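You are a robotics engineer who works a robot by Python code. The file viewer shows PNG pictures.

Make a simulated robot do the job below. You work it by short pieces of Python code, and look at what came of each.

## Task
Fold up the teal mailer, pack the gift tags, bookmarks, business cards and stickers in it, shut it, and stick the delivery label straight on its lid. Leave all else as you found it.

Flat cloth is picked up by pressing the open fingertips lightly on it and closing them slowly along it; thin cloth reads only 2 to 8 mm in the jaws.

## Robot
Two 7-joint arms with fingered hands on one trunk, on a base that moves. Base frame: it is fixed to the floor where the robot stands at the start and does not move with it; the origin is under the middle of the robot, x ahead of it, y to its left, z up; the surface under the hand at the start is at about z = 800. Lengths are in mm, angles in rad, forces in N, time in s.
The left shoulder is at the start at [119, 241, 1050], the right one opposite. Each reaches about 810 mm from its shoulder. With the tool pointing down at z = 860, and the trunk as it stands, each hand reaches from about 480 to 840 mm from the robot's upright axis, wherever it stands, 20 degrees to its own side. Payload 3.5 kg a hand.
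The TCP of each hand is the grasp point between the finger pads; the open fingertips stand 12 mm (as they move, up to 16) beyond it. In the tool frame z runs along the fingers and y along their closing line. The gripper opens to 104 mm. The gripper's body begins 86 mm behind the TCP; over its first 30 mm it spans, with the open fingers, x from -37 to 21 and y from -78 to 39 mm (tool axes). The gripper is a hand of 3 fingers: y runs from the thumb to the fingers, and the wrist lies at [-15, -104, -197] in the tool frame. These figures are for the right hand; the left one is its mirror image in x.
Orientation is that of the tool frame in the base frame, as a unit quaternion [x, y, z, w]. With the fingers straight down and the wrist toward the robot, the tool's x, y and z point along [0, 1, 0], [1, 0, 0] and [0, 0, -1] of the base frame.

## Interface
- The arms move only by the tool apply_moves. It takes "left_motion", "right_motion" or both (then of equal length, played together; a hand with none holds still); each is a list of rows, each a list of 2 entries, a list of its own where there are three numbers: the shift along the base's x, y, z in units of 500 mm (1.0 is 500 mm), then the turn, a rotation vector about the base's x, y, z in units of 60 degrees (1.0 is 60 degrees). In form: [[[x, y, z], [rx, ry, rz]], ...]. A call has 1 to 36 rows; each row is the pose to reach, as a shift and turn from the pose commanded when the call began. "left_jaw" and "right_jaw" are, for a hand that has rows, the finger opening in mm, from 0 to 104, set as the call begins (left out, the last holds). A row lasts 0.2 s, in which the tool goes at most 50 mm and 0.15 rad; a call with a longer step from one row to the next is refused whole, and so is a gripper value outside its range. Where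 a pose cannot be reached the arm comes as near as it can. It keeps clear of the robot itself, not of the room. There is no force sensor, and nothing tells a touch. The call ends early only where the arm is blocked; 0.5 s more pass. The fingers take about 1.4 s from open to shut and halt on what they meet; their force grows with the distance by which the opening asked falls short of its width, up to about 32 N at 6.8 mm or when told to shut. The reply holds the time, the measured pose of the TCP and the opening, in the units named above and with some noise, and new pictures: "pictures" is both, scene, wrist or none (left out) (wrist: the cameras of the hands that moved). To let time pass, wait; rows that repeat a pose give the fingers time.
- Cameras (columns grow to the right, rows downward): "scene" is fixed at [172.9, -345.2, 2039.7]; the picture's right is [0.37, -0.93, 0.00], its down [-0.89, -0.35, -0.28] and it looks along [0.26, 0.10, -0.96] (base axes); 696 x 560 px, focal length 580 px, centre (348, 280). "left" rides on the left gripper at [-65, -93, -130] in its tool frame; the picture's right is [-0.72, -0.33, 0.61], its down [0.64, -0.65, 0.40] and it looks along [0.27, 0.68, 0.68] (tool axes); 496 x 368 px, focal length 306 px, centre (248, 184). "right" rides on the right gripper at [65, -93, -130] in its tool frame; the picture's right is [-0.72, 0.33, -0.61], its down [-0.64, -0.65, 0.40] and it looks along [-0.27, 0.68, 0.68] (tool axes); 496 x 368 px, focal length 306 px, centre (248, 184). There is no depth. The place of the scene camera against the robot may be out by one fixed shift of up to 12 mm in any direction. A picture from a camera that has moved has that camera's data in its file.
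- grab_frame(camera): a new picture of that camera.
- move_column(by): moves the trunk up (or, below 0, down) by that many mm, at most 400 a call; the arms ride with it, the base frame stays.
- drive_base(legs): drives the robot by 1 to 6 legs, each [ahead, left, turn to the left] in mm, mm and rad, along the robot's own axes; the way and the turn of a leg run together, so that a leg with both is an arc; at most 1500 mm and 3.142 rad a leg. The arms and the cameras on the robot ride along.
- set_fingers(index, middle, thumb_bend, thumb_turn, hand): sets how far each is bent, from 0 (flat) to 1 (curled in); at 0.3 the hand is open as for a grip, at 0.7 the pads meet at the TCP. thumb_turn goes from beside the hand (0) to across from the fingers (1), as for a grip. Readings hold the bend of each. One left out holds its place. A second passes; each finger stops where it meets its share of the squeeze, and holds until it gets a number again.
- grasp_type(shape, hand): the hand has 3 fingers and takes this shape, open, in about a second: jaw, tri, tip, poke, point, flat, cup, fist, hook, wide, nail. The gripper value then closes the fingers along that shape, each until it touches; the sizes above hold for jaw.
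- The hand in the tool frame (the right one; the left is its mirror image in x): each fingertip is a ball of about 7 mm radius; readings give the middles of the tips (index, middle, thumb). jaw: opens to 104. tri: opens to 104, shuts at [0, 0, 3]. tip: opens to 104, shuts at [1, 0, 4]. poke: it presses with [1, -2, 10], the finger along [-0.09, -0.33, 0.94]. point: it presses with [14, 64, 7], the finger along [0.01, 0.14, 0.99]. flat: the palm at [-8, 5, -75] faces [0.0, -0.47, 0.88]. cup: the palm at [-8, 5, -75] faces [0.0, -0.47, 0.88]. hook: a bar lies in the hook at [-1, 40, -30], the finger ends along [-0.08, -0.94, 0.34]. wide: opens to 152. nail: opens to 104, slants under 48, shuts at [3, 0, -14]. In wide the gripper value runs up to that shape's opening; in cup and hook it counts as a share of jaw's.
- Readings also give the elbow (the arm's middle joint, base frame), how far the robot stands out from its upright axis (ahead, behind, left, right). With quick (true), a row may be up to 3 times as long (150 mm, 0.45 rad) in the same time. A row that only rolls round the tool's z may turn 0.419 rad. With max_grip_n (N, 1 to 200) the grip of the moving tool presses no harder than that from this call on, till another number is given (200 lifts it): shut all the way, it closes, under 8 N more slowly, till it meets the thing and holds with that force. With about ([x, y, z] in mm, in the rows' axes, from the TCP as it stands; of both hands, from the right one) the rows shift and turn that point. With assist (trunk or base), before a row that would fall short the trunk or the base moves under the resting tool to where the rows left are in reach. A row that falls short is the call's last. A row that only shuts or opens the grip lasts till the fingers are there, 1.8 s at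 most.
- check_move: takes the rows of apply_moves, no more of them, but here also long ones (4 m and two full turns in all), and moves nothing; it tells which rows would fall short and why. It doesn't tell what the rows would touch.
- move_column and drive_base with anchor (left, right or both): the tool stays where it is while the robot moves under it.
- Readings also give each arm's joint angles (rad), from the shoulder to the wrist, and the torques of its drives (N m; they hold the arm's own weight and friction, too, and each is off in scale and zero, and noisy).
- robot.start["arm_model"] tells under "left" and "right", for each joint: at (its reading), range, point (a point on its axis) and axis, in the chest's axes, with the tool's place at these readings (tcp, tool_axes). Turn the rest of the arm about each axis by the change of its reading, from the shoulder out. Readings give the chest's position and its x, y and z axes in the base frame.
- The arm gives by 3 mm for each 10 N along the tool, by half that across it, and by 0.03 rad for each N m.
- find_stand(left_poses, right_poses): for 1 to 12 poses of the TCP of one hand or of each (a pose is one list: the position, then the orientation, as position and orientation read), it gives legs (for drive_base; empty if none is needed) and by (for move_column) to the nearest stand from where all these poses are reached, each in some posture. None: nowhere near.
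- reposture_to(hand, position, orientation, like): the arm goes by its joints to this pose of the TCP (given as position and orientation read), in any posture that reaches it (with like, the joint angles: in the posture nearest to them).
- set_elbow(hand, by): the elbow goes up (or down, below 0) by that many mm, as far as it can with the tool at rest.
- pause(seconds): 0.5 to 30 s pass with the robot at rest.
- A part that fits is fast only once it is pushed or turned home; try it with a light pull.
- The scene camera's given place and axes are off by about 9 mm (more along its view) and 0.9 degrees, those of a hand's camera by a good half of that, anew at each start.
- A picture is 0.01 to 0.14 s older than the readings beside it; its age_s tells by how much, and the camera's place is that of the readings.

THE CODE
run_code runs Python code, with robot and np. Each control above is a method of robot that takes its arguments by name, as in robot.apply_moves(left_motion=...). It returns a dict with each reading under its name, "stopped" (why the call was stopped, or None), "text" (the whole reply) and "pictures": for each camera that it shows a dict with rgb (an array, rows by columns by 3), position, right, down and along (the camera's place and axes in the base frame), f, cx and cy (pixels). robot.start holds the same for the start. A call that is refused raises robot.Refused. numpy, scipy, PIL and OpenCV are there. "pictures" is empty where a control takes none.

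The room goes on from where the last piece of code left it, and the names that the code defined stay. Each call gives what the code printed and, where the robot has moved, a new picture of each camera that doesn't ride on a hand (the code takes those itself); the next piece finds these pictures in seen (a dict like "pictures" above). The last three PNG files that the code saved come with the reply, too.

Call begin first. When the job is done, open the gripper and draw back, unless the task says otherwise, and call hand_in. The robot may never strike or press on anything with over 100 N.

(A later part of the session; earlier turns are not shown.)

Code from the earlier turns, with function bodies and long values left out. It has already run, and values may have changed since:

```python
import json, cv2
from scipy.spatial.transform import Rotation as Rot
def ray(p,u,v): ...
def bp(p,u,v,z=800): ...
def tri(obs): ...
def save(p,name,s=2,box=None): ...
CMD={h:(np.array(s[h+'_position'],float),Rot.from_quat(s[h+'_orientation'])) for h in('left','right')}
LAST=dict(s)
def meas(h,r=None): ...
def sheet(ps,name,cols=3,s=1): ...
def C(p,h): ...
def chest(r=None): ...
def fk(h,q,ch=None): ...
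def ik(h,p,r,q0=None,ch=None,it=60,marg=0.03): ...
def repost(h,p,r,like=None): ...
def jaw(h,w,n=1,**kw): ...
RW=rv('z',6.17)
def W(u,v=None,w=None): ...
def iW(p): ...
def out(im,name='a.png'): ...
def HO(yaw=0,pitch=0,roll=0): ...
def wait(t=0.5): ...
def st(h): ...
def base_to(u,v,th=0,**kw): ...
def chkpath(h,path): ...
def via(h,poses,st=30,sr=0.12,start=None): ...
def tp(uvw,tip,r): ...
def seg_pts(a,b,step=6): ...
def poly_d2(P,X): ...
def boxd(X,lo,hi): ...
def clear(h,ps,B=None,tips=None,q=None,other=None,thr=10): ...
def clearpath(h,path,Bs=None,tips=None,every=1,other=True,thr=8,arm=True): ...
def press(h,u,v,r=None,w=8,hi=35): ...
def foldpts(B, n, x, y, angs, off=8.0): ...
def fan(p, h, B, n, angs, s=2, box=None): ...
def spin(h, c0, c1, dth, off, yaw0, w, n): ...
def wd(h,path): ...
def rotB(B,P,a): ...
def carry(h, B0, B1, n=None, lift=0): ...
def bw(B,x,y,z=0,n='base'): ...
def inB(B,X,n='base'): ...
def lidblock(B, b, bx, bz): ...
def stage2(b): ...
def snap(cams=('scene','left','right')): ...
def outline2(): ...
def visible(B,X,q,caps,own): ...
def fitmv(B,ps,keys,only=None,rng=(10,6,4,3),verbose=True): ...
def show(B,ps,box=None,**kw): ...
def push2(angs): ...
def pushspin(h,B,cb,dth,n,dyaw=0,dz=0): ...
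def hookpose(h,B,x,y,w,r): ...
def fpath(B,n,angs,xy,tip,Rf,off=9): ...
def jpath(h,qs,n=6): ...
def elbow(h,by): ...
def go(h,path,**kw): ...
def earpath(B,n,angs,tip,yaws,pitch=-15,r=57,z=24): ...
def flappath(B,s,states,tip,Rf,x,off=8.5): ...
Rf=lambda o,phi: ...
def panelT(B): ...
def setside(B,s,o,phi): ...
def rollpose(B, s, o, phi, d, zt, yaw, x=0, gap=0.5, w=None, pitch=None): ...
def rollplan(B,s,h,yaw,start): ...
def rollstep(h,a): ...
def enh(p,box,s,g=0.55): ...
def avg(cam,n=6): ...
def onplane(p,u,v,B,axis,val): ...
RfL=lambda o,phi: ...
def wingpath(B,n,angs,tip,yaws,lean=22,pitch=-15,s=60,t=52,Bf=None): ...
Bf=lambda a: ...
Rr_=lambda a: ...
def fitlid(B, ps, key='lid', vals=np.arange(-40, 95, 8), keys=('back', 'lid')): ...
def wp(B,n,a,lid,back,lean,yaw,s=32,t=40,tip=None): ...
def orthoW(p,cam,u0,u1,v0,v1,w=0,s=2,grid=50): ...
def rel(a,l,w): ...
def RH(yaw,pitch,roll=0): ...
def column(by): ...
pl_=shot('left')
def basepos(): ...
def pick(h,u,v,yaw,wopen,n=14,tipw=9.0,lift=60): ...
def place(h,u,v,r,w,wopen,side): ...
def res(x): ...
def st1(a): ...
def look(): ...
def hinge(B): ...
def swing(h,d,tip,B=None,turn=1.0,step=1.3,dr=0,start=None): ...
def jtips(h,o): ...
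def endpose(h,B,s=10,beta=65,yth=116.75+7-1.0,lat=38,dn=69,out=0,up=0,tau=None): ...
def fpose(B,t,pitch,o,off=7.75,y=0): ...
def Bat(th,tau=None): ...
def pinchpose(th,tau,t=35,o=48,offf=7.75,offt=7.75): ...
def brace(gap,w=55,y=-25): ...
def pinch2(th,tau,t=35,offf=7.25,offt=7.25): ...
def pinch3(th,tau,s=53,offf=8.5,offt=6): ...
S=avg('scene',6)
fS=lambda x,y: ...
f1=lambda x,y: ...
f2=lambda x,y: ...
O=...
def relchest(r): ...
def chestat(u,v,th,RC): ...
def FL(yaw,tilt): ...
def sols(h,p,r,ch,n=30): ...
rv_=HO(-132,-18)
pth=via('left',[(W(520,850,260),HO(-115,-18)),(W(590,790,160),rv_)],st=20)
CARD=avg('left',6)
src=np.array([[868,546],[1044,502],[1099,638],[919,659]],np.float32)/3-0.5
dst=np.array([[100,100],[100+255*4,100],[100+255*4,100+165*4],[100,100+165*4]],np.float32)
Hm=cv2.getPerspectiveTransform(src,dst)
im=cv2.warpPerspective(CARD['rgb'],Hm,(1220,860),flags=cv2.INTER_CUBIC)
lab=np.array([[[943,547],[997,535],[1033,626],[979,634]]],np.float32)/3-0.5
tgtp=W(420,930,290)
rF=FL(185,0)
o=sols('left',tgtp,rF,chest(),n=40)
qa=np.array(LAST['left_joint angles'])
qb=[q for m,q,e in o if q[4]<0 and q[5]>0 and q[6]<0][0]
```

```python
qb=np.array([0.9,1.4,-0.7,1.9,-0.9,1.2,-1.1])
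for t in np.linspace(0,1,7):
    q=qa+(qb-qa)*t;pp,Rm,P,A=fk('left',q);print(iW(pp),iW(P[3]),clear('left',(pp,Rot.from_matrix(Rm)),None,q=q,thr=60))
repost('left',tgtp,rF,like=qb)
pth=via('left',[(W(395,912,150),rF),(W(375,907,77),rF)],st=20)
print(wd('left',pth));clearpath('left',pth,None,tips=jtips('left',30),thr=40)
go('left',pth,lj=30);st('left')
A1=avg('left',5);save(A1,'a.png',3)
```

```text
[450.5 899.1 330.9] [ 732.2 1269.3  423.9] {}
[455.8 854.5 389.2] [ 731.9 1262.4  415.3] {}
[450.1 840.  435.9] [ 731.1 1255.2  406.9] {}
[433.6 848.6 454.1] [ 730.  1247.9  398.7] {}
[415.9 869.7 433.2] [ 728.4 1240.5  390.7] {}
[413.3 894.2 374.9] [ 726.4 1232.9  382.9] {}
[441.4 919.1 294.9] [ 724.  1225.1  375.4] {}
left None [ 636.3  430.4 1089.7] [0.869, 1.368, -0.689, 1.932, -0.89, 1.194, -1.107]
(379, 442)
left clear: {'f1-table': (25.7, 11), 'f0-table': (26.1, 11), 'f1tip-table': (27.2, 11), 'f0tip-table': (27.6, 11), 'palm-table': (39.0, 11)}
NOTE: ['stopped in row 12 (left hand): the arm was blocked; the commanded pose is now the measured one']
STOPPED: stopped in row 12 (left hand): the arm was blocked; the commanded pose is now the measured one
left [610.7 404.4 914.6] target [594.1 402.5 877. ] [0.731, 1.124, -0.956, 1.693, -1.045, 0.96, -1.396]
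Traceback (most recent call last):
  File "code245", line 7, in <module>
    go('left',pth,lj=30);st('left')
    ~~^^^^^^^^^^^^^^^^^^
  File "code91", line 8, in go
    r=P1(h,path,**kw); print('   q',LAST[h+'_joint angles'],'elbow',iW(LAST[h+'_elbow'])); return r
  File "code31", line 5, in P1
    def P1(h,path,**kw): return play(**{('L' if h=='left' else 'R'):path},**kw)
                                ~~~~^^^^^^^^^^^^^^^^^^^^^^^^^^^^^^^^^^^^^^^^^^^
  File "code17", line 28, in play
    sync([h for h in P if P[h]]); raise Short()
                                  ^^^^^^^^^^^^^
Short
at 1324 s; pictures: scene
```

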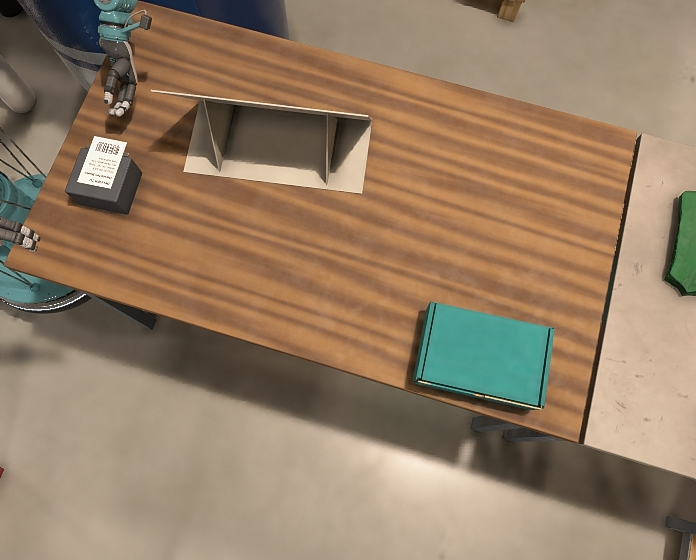

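```python
print(LAST['text'])
st('left');print(iW(LAST['left_elbow']),[iW(x) for x in fk('left',LAST['left_joint angles'])[2]])
q=LAST['left_joint angles']
for ps_ in pth[-5:]:
    q,e1,e2=ik('left',*ps_,q0=q);print(iW(ps_[0]),q.round(2),round(e1,1),iW(fk('left',q)[2][3]))
l=avg('left',2);r=avg('right',2);S2=avg('scene',3)
sheet([l,r],'a.png',2,1.8);out(np.hstack([enh(S,(0,0,300,240),3,0.7),enh(S2,(0,0,300,240),3,0.7)]),'b.png');save(pl_,'c.png',2.5)
```

```text
clock: 1324.0
left_position: [610.7, 404.4, 914.6]
left_orientation: [-0.451, -0.547, 0.547, 0.444]
left_grip_width: 31.1
left_shape: jaw
left_bend: [0.59, 0.59, 0.58, 1.0]
left_fingertips: [[-5.8, 21.7, 4.0], [11.1, 21.9, 4.2], [-0.2, -22.9, 2.5]]
left_joint angles: [0.731, 1.124, -0.956, 1.693, -1.045, 0.96, -1.396]
left_joint torques: [7.47, 6.18, 6.93, 1.92, 0.54, -0.02, -0.05]
left_elbow: [876.9, 717.9, 1095.1]
right_position: [240.8, 311.5, 1091.0]
right_orientation: [0.974, 0.142, 0.026, 0.174]
right_grip_width: 70.2
right_shape: jaw
right_bend: [0.43, 0.43, 0.43, 0.99]
right_fingertips: [[5.7, 42.0, 3.8], [-10.9, 42.4, 4.1], [0.3, -42.9, 3.1]]
right_joint angles: [1.131, 0.848, -0.796, 2.335, 0.648, -1.515, 0.939]
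right_joint torques: [6.89, 2.52, 5.64, 1.88, -0.6, 0.53, 0.17]
right_elbow: [-60.5, 527.4, 1111.7]
left joints allow a turn about the tool's z of: [1.396, -1.396]
trunk travel left (down, up): [-306.0, 448.0]
robot x, y, heading: [366.9, 832.0, -1.468]
stands out: [562.0, 240.0, 574.0, 527.0]
chest position: [366.5, 786.0, 1212.5]
chest axes: [[0.1006, -0.9874, -0.1224], [0.9948, 0.1014, 0.0], [0.0124, -0.1218, 0.9925]]
stopped in row 12 (left hand): the arm was blocked; the commanded pose is now the measured one
left W [391.7 907.2 114.6] err [0. 0. 0.] tips [[388.4, 900.9, 92.9], [386.6, 917.7, 92.6], [389.0, 906.9, 137.5]] w 31.1
[ 690.  1190.2  295.1] [array([ 363.3, 1291.9,  410.1]), array([ 430.3, 1291.5,  410.1]), array([ 511.7, 1268.6,  378. ]), array([ 691.6, 1189.7,  295.2]), array([ 674.5, 1103.3,  263.7]), array([586.4, 941.5, 220.1]), array([542.9, 937.3, 186.8])]
[395. 912. 150.] [ 0.8  1.2 -0.9  1.8 -1.   1.  -1.3] 0.0 [ 700.4 1194.9  312.3]
[390.  910.7 131.7] [ 0.8  1.1 -0.9  1.7 -1.   1.  -1.4] 0.0 [ 695.4 1191.5  302.7]
[385.  909.5 113.5] [ 0.7  1.1 -1.   1.7 -1.1  0.9 -1.4] 0.0 [ 689.9 1188.1  292.8]
[380.  908.2  95.2] [ 0.7  1.1 -1.   1.7 -1.1  0.9 -1.4] 0.0 [ 683.7 1184.8  282.7]
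[375. 907.  77.] [ 0.7  1.  -1.   1.6 -1.1  0.9 -1.4] 0.0 [ 676.8 1181.5  272.5]
at 1324 s; pictures: a.png, b.png, c.png
```

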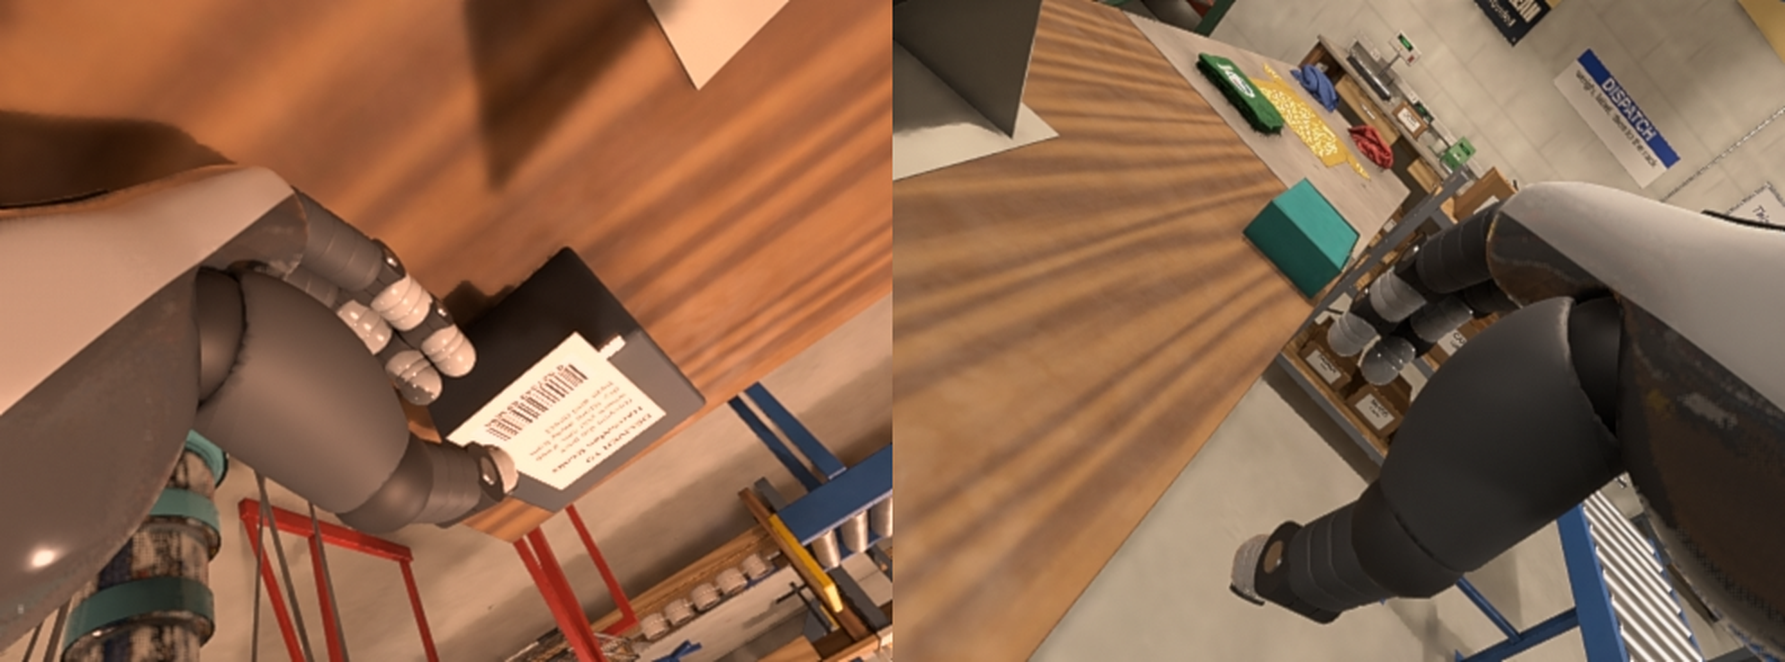

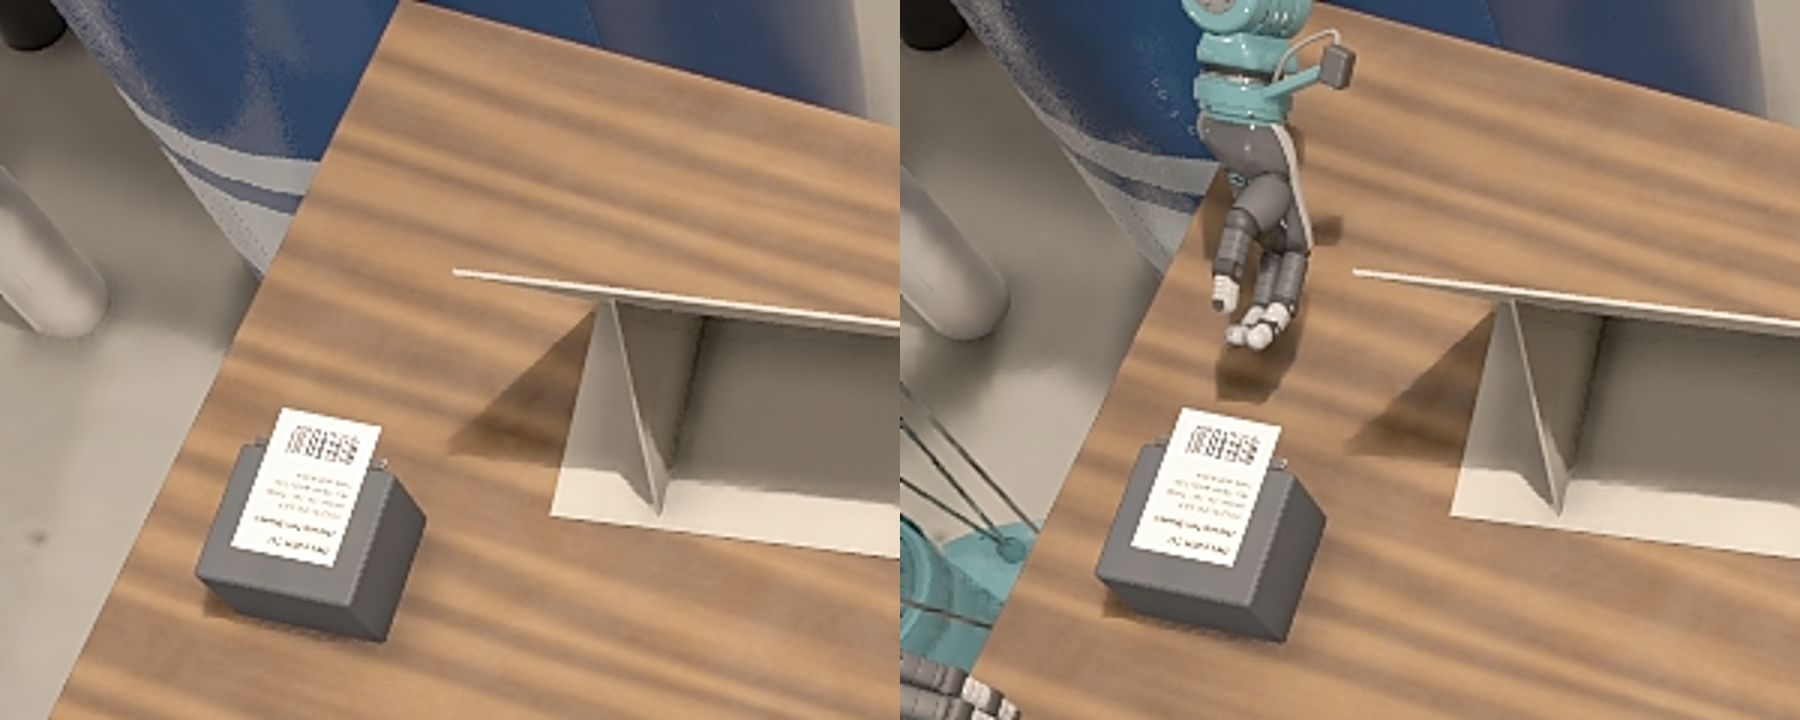

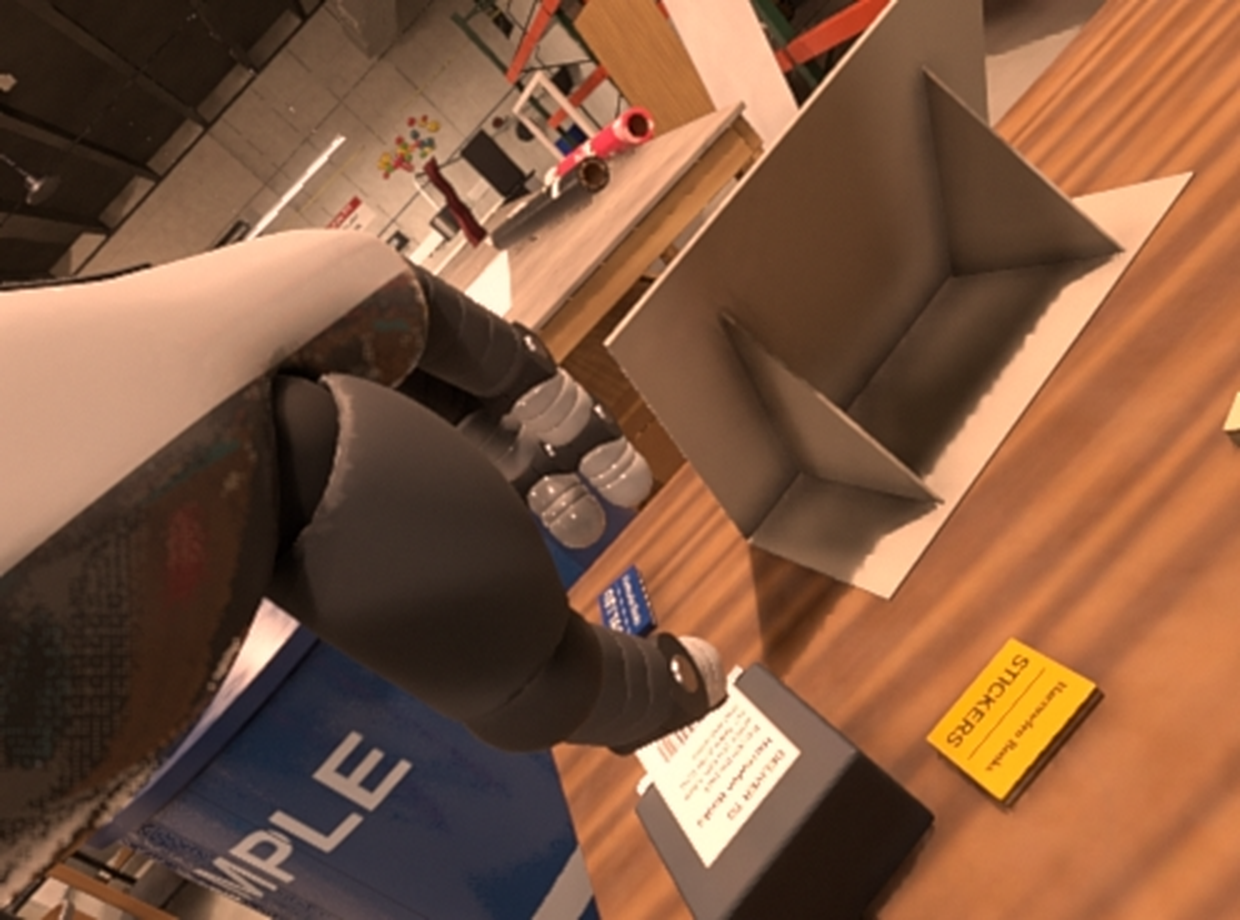

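```python
q=C(pl_,'left');print(iW(q['position']))
for px in[(300,630),(200,740),(110,835)]:
    o,d=ray(q,px[0]/2.5,px[1]/2.5);o_=iW(o);d_=RW.inv().apply(d)
    print(px,[ (o_+d_*(u-o_[0])/d_[0]).round(0).tolist() for u in(680,720,760)])
```

```text
[-99.4 803.2 380.1]
(300, 630) [[680.0, 1154.0, 226.0], [720.0, 1172.0, 218.0], [760.0, 1190.0, 210.0]]
(200, 740) [[680.0, 1307.0, 226.0], [720.0, 1332.0, 218.0], [760.0, 1358.0, 210.0]]
(110, 835) [[680.0, 1440.0, 228.0], [720.0, 1473.0, 221.0], [760.0, 1505.0, 213.0]]
at 1324 s; pictures: none, as the robot has not moved
```

```python
go('left',via('left',[(W(395,912,190),rF)],st=15))
base_to(45,1350,-86)
print(iW(meas('left')[0]),iW(LAST['left_elbow']))
pth=via('left',[(W(385,910,180),rF),(W(375,907,77),rF)],st=15)
q=LAST['left_joint angles']
for ps_ in pth[::3]+pth[-1:]:
    q,e1,e2=ik('left',*ps_,q0=q);print(iW(ps_[0]),q.round(2),round(e1,1),iW(fk('left',q)[2][3]))
print(wd('left',pth),chkpath('left',pth))
```

```text
left [613.5 410.5 991.8] err [0.  0.9 1.8] roterr [-0.1 -0.  -0.1] w 31.1
   q [0.819, 1.23, -0.888, 1.833, -1.002, 1.037, -1.246] elbow [ 703.9 1200.7  328.5]
drive None [209.2, 806.7, -1.392] [562.0, 240.0, 588.0, 527.0]
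base W [  35.7 1350.3    0. ] -85.92572508221059
[276.6 921.9 191.5] [ 565.9 1229.4  330.9]
[290.1 920.4 190.1] [ 0.8  1.2 -0.9  1.8 -1.   1.1 -1.3] 0.0 [ 565.7 1230.4  329.4]
[330.8 916.  185.7] [ 0.8  1.2 -0.9  1.6 -0.9  1.2 -1.4] 0.0 [ 565.7 1229.5  330. ]
[371.4 911.5 181.4] [ 0.8  1.2 -0.8  1.4 -0.9  1.4 -1.6] 0.1 [ 563.  1222.4  327.4]
[382.1 909.1 150.6] [ 0.8  1.1 -0.9  1.3 -0.9  1.4 -1.6] 0.0 [ 556.2 1214.2  313.9]
[377.9 907.9 106.4] [ 0.8  1.1 -0.9  1.2 -0.9  1.3 -1.7] 0.1 [ 545.5 1206.   294. ]
[375. 907.  77.] [ 0.8  1.  -0.9  1.2 -0.9  1.3 -1.8] 0.0 [ 536.  1199.1  279.8]
(408, 516) True
at 1328 s; pictures: scene
```

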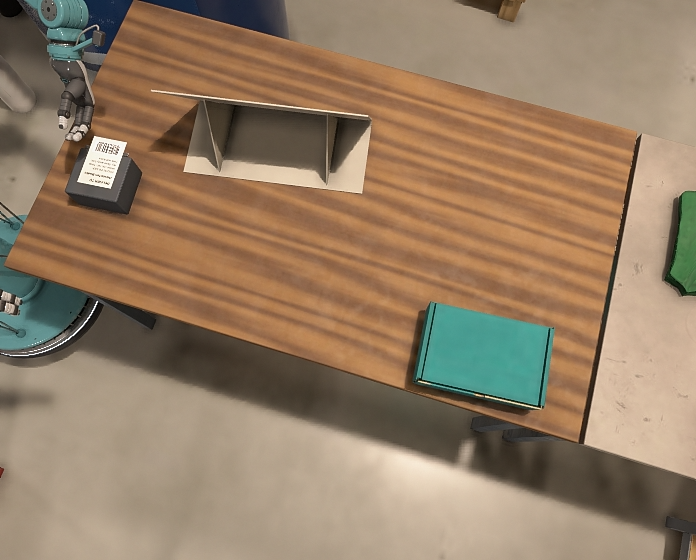

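```python
go('left',via('left',[(W(385,910,180),rF),(W(378,908,115),rF)],st=15));A0=avg('left',4)
go('left',via('left',[(W(375,907,77),rF)],st=5));st('left')
A1=avg('left',5);sheet([enh(A0,(200,130,450,330),3.5,0.8),enh(A1,(200,130,450,330),3.5,0.8)],'a.png',2)
```

```text
left [598.7 404.9 913.8] err [ 1.7  1.1 -1.2] roterr [-0.1  0.2  0.3] w 31.1
   q [0.77, 1.096, -0.862, 1.272, -0.934, 1.346, -1.717] elbow [ 547.4 1206.8  296.6]
left [594.5 402.7 877.2] err [0.4 0.2 0.2] roterr [-0.1  0.2  0.3] w 31.1
   q [0.744, 1.021, -0.876, 1.171, -0.958, 1.333, -1.794] elbow [ 536.4 1202.3  276.1]
left W [375.4 907.2  77.2] err [0.4 0.2 0.2] tips [[371.8, 901.0, 55.5], [370.1, 917.8, 55.3], [373.0, 906.8, 100.1]] w 31.1
at 1333 s; pictures: scene, a.png
```

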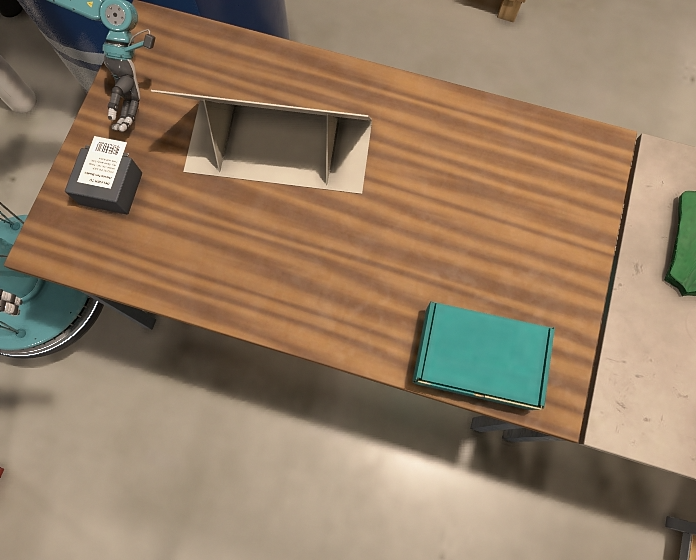

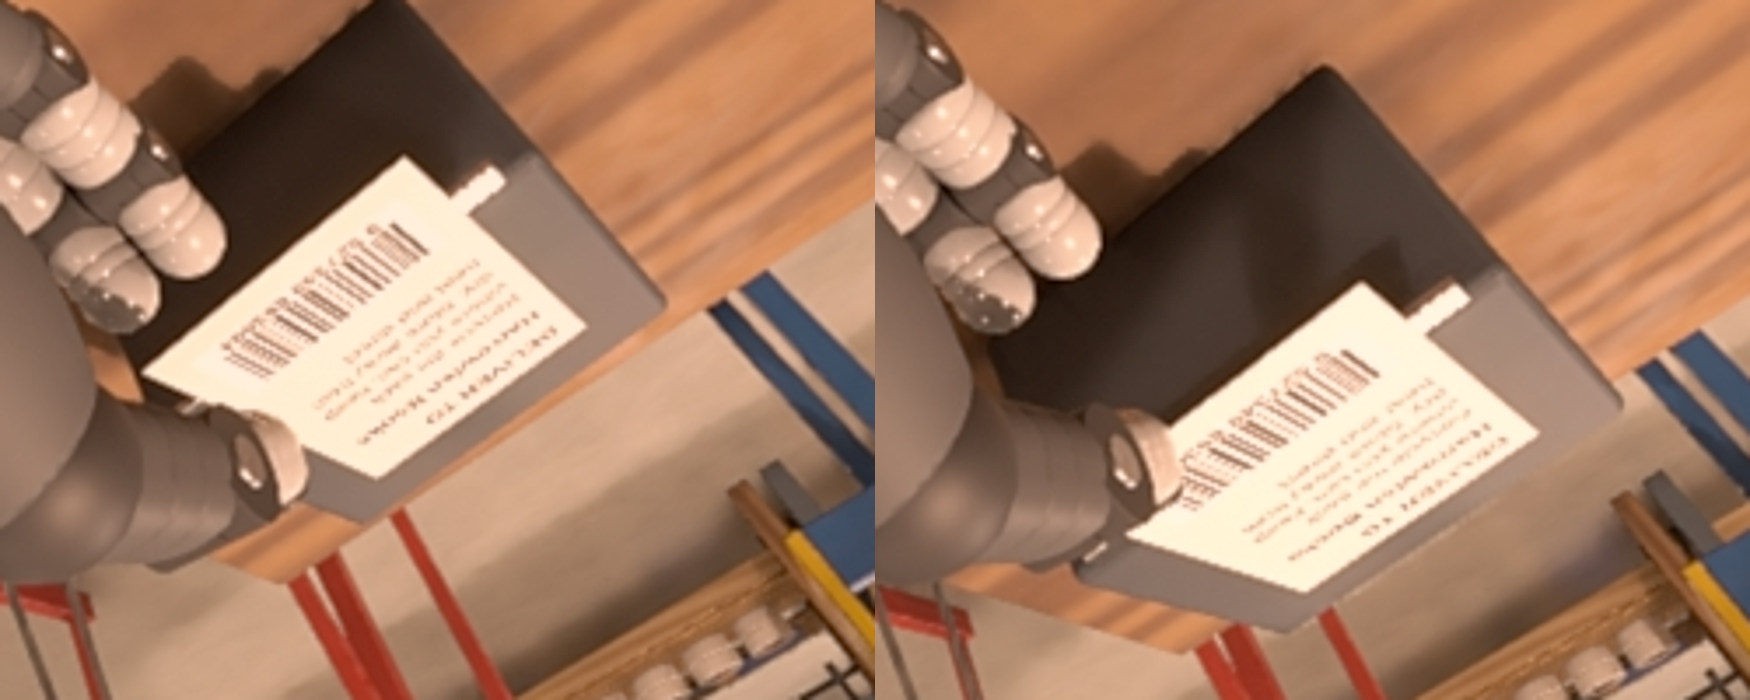

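```python
c3=C(A0,'left');c4=C(A1,'left')
f3=lambda x,y:(c3,200+x/3.5,130+y/3.5);f4=lambda x,y:(c4,200+(x-875)/3.5,130+y/3.5)
N={'far-right':[f3(405,155),f4(1361,282)],'near-right':[f3(587,326),f4(1540,433)],'near-left':[f3(380,478),f4(1309,592)],'far-left':[f3(141,373),f4(1126,534)],'bar-right':[f3(494,163),f4(1455,277)]}
for k,o in N.items():
    X,e=tri(o);X2,e2=tri(o+O[k]);print(k,iW(X),e,'| all',iW(X2),e2,'| plane',[iW(bp(c,x,y,876.5))[:2] for c,x,y in o])
```

```text
far-right [327.2 864.9  70.6] [0.2, 0.2] | all [334.3 864.8  76. ] [0.3, 1.2, 0.9, 1.5] | plane [array([334.9, 864.5]), array([337.6, 864.8])]
near-right [211.8 855.3  71.7] [0.1, 0.1] | all [219.2 854.9  75.8] [0.8, 1.5, 0.4, 1.1, 1.4] | plane [array([222.1, 855.5]), array([225.7, 855.3])]
near-left [207.  931.8  72.9] [0.0, 0.0] | all [212.6 931.   75.9] [0.7, 1.3, 1.3, 1.0, 0.5] | plane [array([214.8, 930. ]), array([217.6, 929.2])]
far-left [369.6 917.6 106.8] [4.5, 4.5] | all [325.5 938.1  78.5] [4.0, 9.3, 2.0, 5.1] | plane [array([328.3, 940.1]), array([307.1, 936.8])]
bar-right [296.4 850.   64.8] [0.0, 0.0] | all [310.3 850.8  73.7] [0.5, 1.5, 1.2, 1.8] | plane [array([313.7, 850.9]), array([319.2, 850.9])]
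at 1333 s; pictures: none, as the robot has not moved
```

```python
go('left',via('left',[(W(345,903.6,75.5),rF),(W(322,901.6,75.5),rF)],st=5),lj=22);st('left')
A2=avg('left',4);out(enh(A2,(180,130,496,368),4,0.8),'a.png');S2=avg('scene',3);out(enh(S2,(55,95,175,225),6,0.7),'b.png')
```

```text
left [542.1 391.5 875.1] err [ 0.1  0.1 -0.4] roterr [-0.1  0.2  0.3] w 20.9
   q [0.73, 0.993, -0.897, 1.321, -1.009, 1.208, -1.67] elbow [ 530.  1197.8  267.6]
left W [322.1 901.7  75.1] err [ 0.1  0.1 -0.4] tips [[318.0, 895.4, 56.6], [317.0, 912.0, 56.7], [318.5, 901.6, 94.4]] w 20.9
at 1336 s; pictures: scene, a.png, b.png
```

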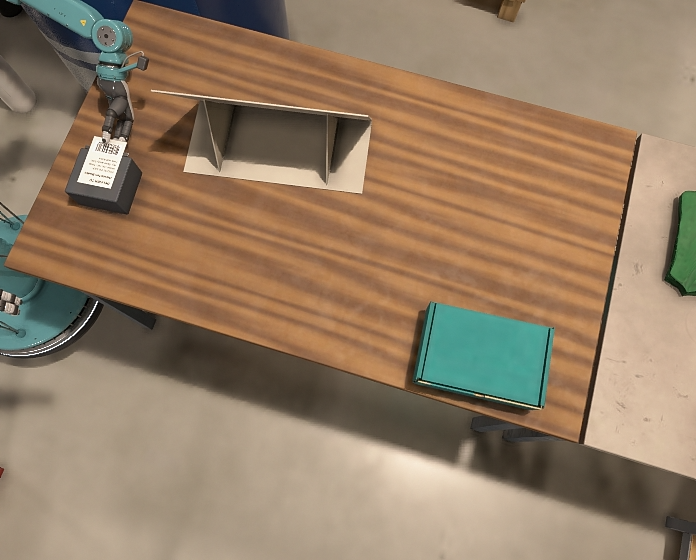

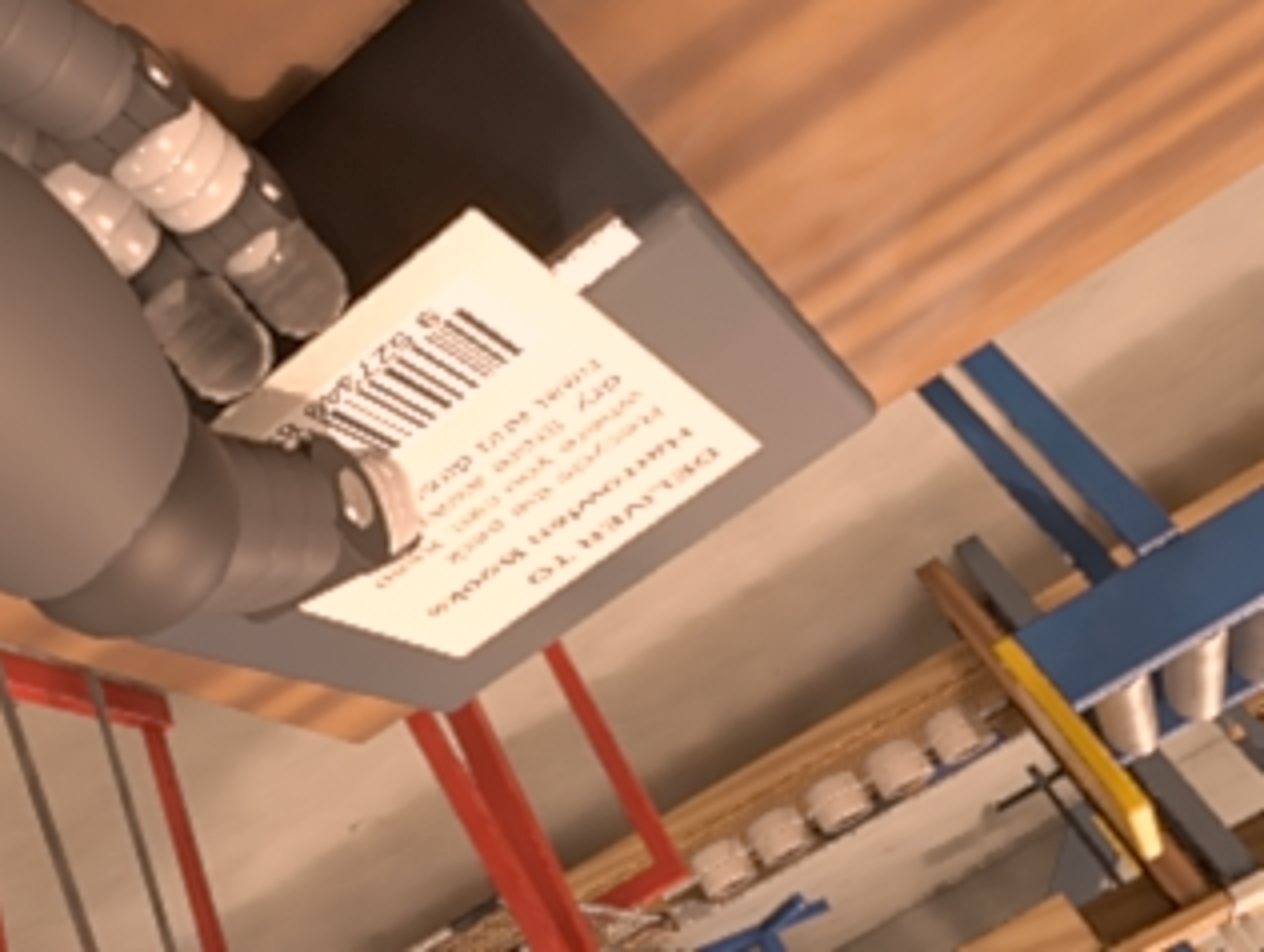

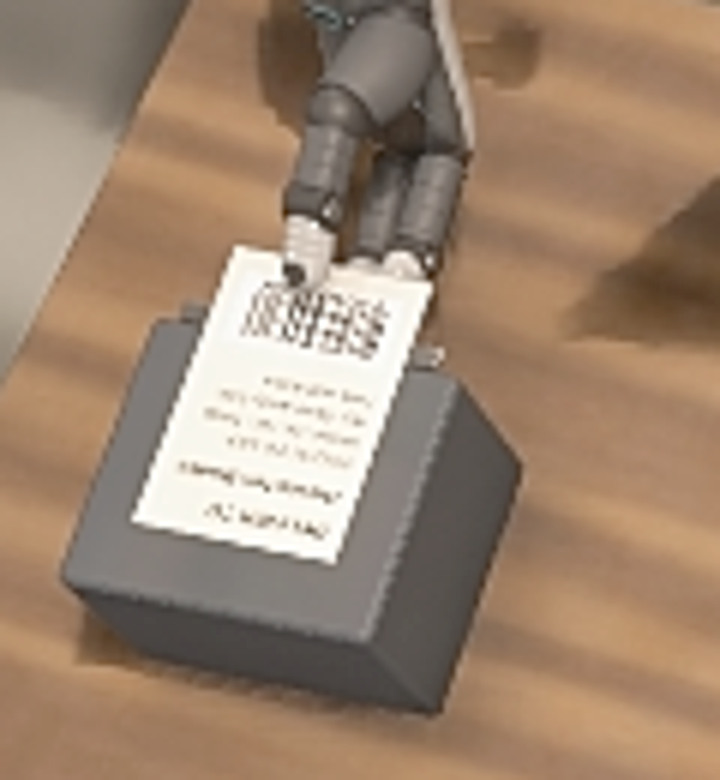

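```python
jaw('left',10);st('left');ims=[enh(avg('left',2),(180,130,496,368),2.6,0.8)]
jaw('left',0,max_grip_n=7);wait(0.6);st('left');print(LAST['left_fingertips'])
A3=avg('left',4);ims.append(enh(A3,(180,130,496,368),2.6,0.8));sheet(ims,'a.png',2);S2=avg('scene',3);out(enh(S2,(55,95,175,225),6,0.7),'b.png')
```

```text
left W [322.1 901.3  75.2] err [ 0.1 -0.3 -0.3] tips [[318.9, 894.5, 62.9], [317.0, 911.7, 63.9], [319.2, 901.4, 87.0]] w 11.8
left W [321.7 901.4  74.1] err [-0.3 -0.2 -1.4] tips [[318.1, 894.7, 70.0], [318.0, 911.8, 67.9], [319.2, 901.5, 79.6]] w 0.2
[[-6.4, 4.1, 4.2], [10.7, 6.2, 2.7], [0.3, -5.5, 2.6]]
at 1338 s; pictures: scene, a.png, b.png
```

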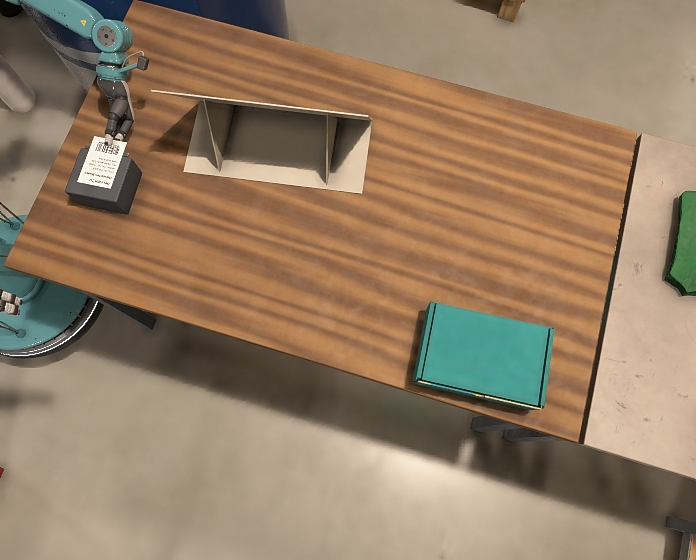

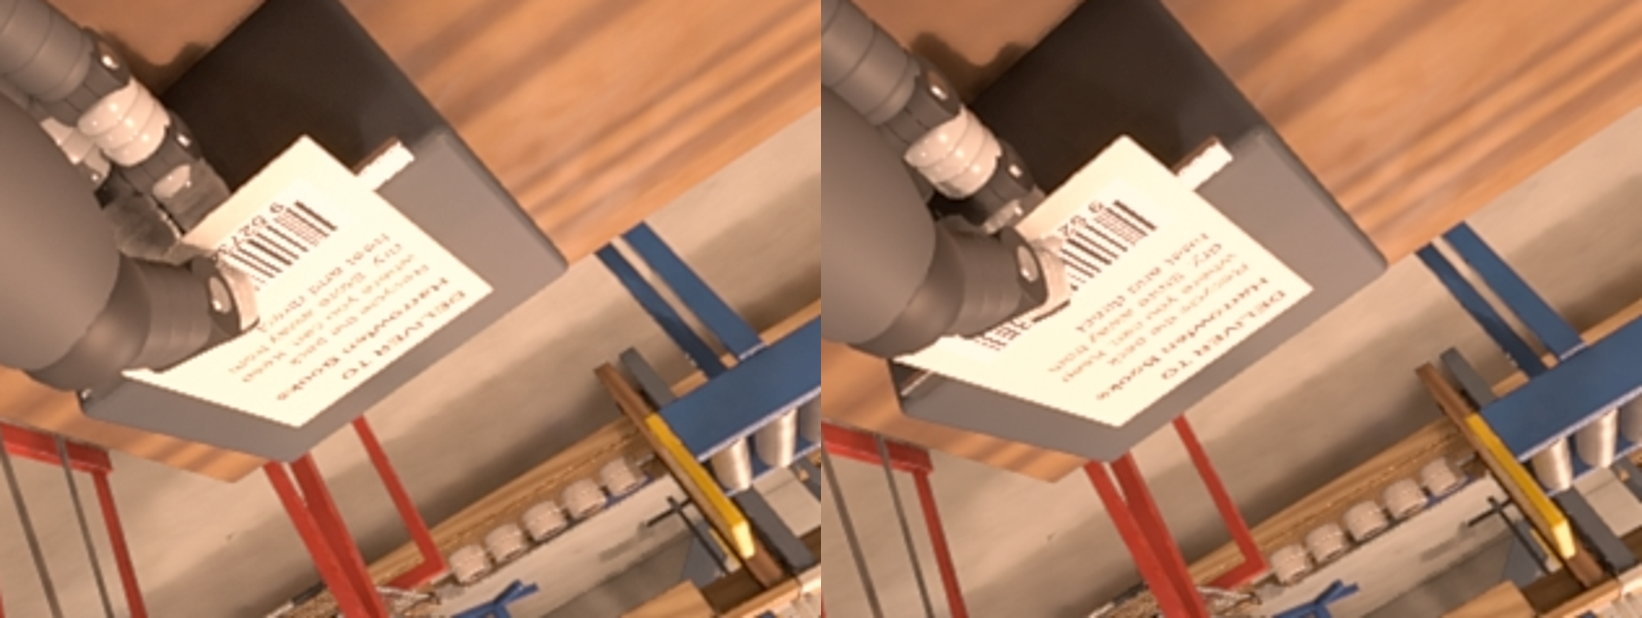

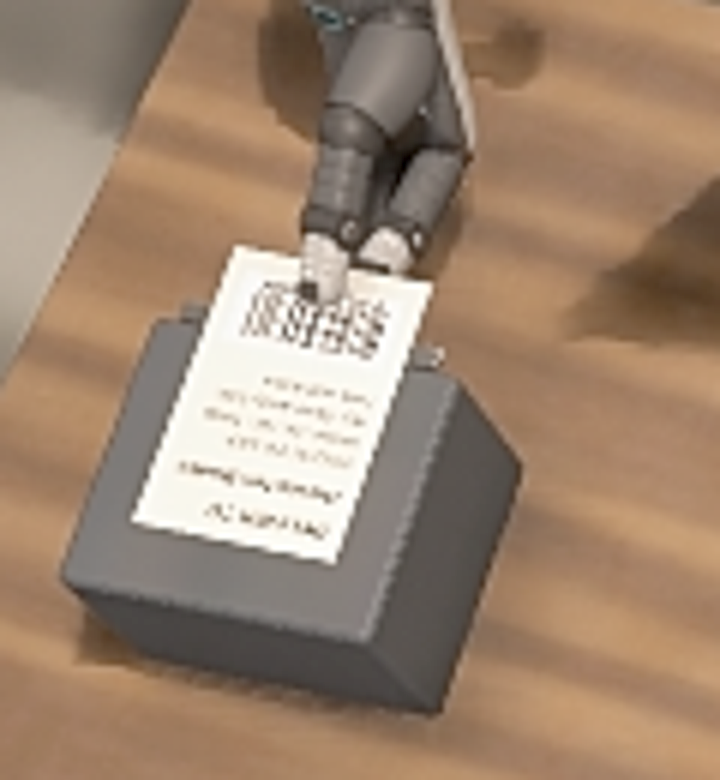

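```python
ims=[];sc=[]
for d in([4,0.35,1],[12,1.05,4]):
    go('left',via('left',[(W(np.array([322,901.6,75.5])+d),rF)],st=1.5));st('left')
    ims.append(enh(avg('left',2),(180,130,496,368),2.6,0.8));sc.append(enh(avg('scene',3),(55,95,175,225),6,0.7))
sheet(ims,'a.png',2);sheet(sc,'b.png',2)
```

```text
left [547.8 391.9 876. ] err [ 1.8 -0.3 -0.5] roterr [-0.1  0.2  0.3] w 0.2
   q [0.733, 0.997, -0.892, 1.311, -1.004, 1.22, -1.679] elbow [ 531.3 1198.8  268.5]
left W [327.8 901.5  76. ] err [ 1.8 -0.5 -0.5] tips [[324.2, 894.7, 71.9], [324.1, 911.9, 69.8], [325.2, 901.6, 81.5]] w 0.2
left [555.4 393.4 879.7] err [ 1.6 -0.3  0.2] roterr [-0.1  0.2  0.4] w 0.2
   q [0.737, 1.005, -0.887, 1.297, -0.995, 1.241, -1.688] elbow [ 533.7 1201.6  273.4]
left W [335.5 902.2  79.7] err [ 1.5 -0.5  0.2] tips [[331.9, 895.4, 75.6], [331.8, 912.6, 73.5], [332.9, 902.2, 85.2]] w 0.2
at 1341 s; pictures: scene, a.png, b.png
```

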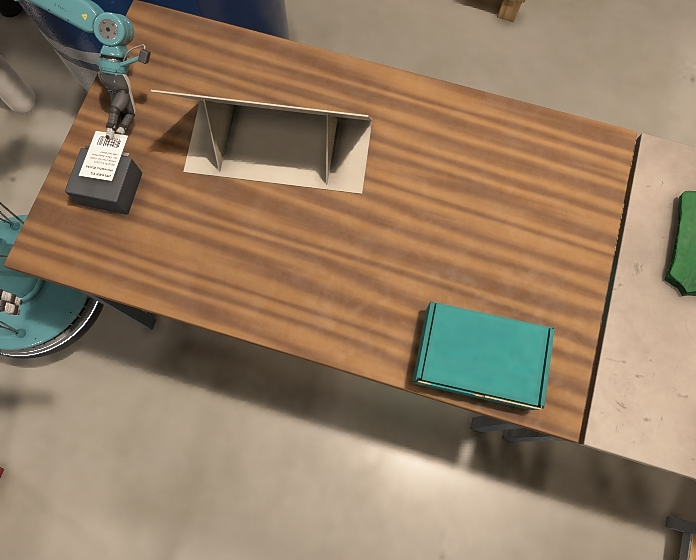

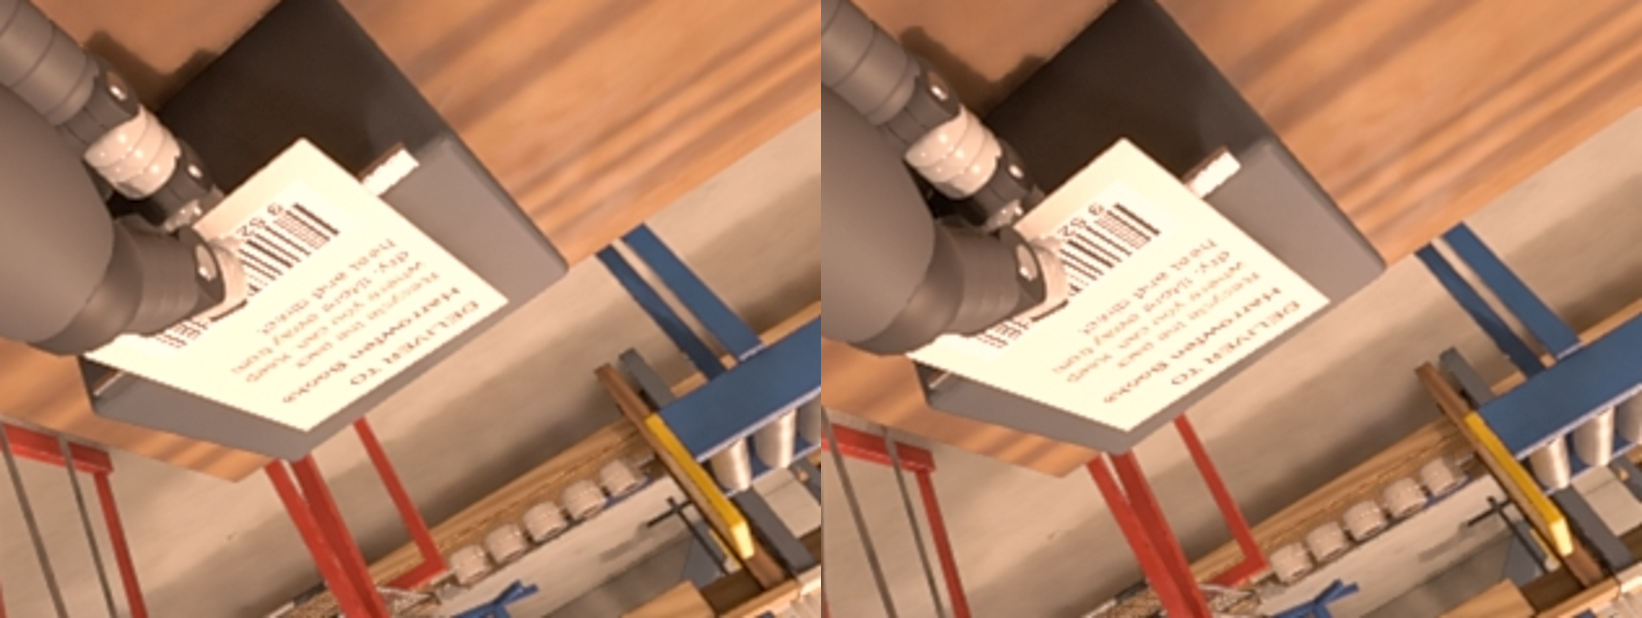

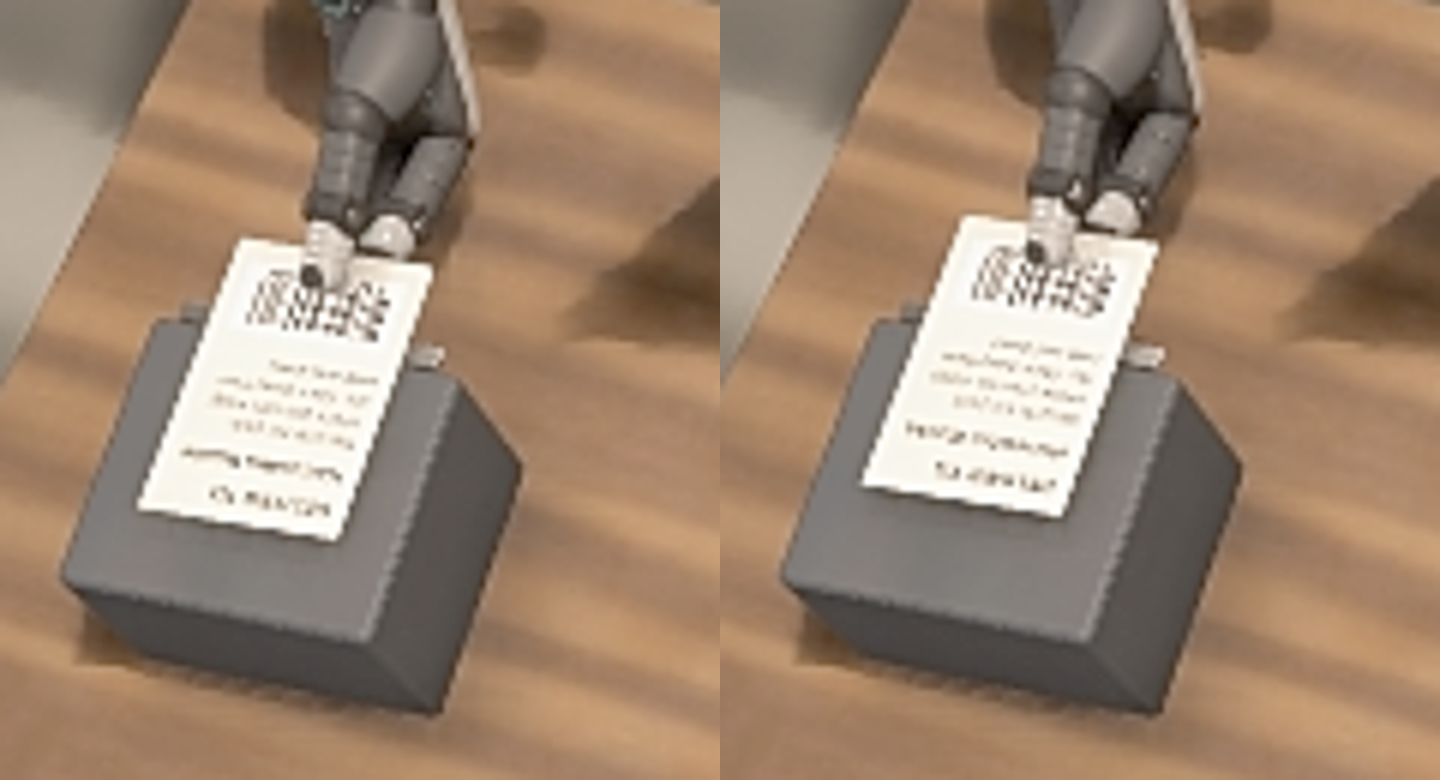

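```python
go('left',via('left',[(W(340,903,110),rF)],st=5)+via('left',[(W(340,905,170),rF)],st=15,start=(W(340,903,110),rF)));st('left')
A4=avg('left',5);S2=avg('scene',5)
out(enh(A4,(180,130,496,368),4,0.9),'a.png');out(enh(S2,(35,75,155,205),7,0.8),'b.png')
```

```text
left [558.6 397.4 971.7] err [-1.   0.7  1.7] roterr [-0.   0.2 -0. ] w 0.2
   q [0.855, 1.162, -0.878, 1.503, -0.93, 1.29, -1.51] elbow [ 557.5 1212.7  318.3]
left W [339.1 905.8 171.7] err [-0.9  0.8  1.7] tips [[334.5, 899.5, 168.0], [335.5, 916.2, 165.5], [336.5, 905.9, 177.2]] w 0.2
at 1344 s; pictures: scene, a.png, b.png
```

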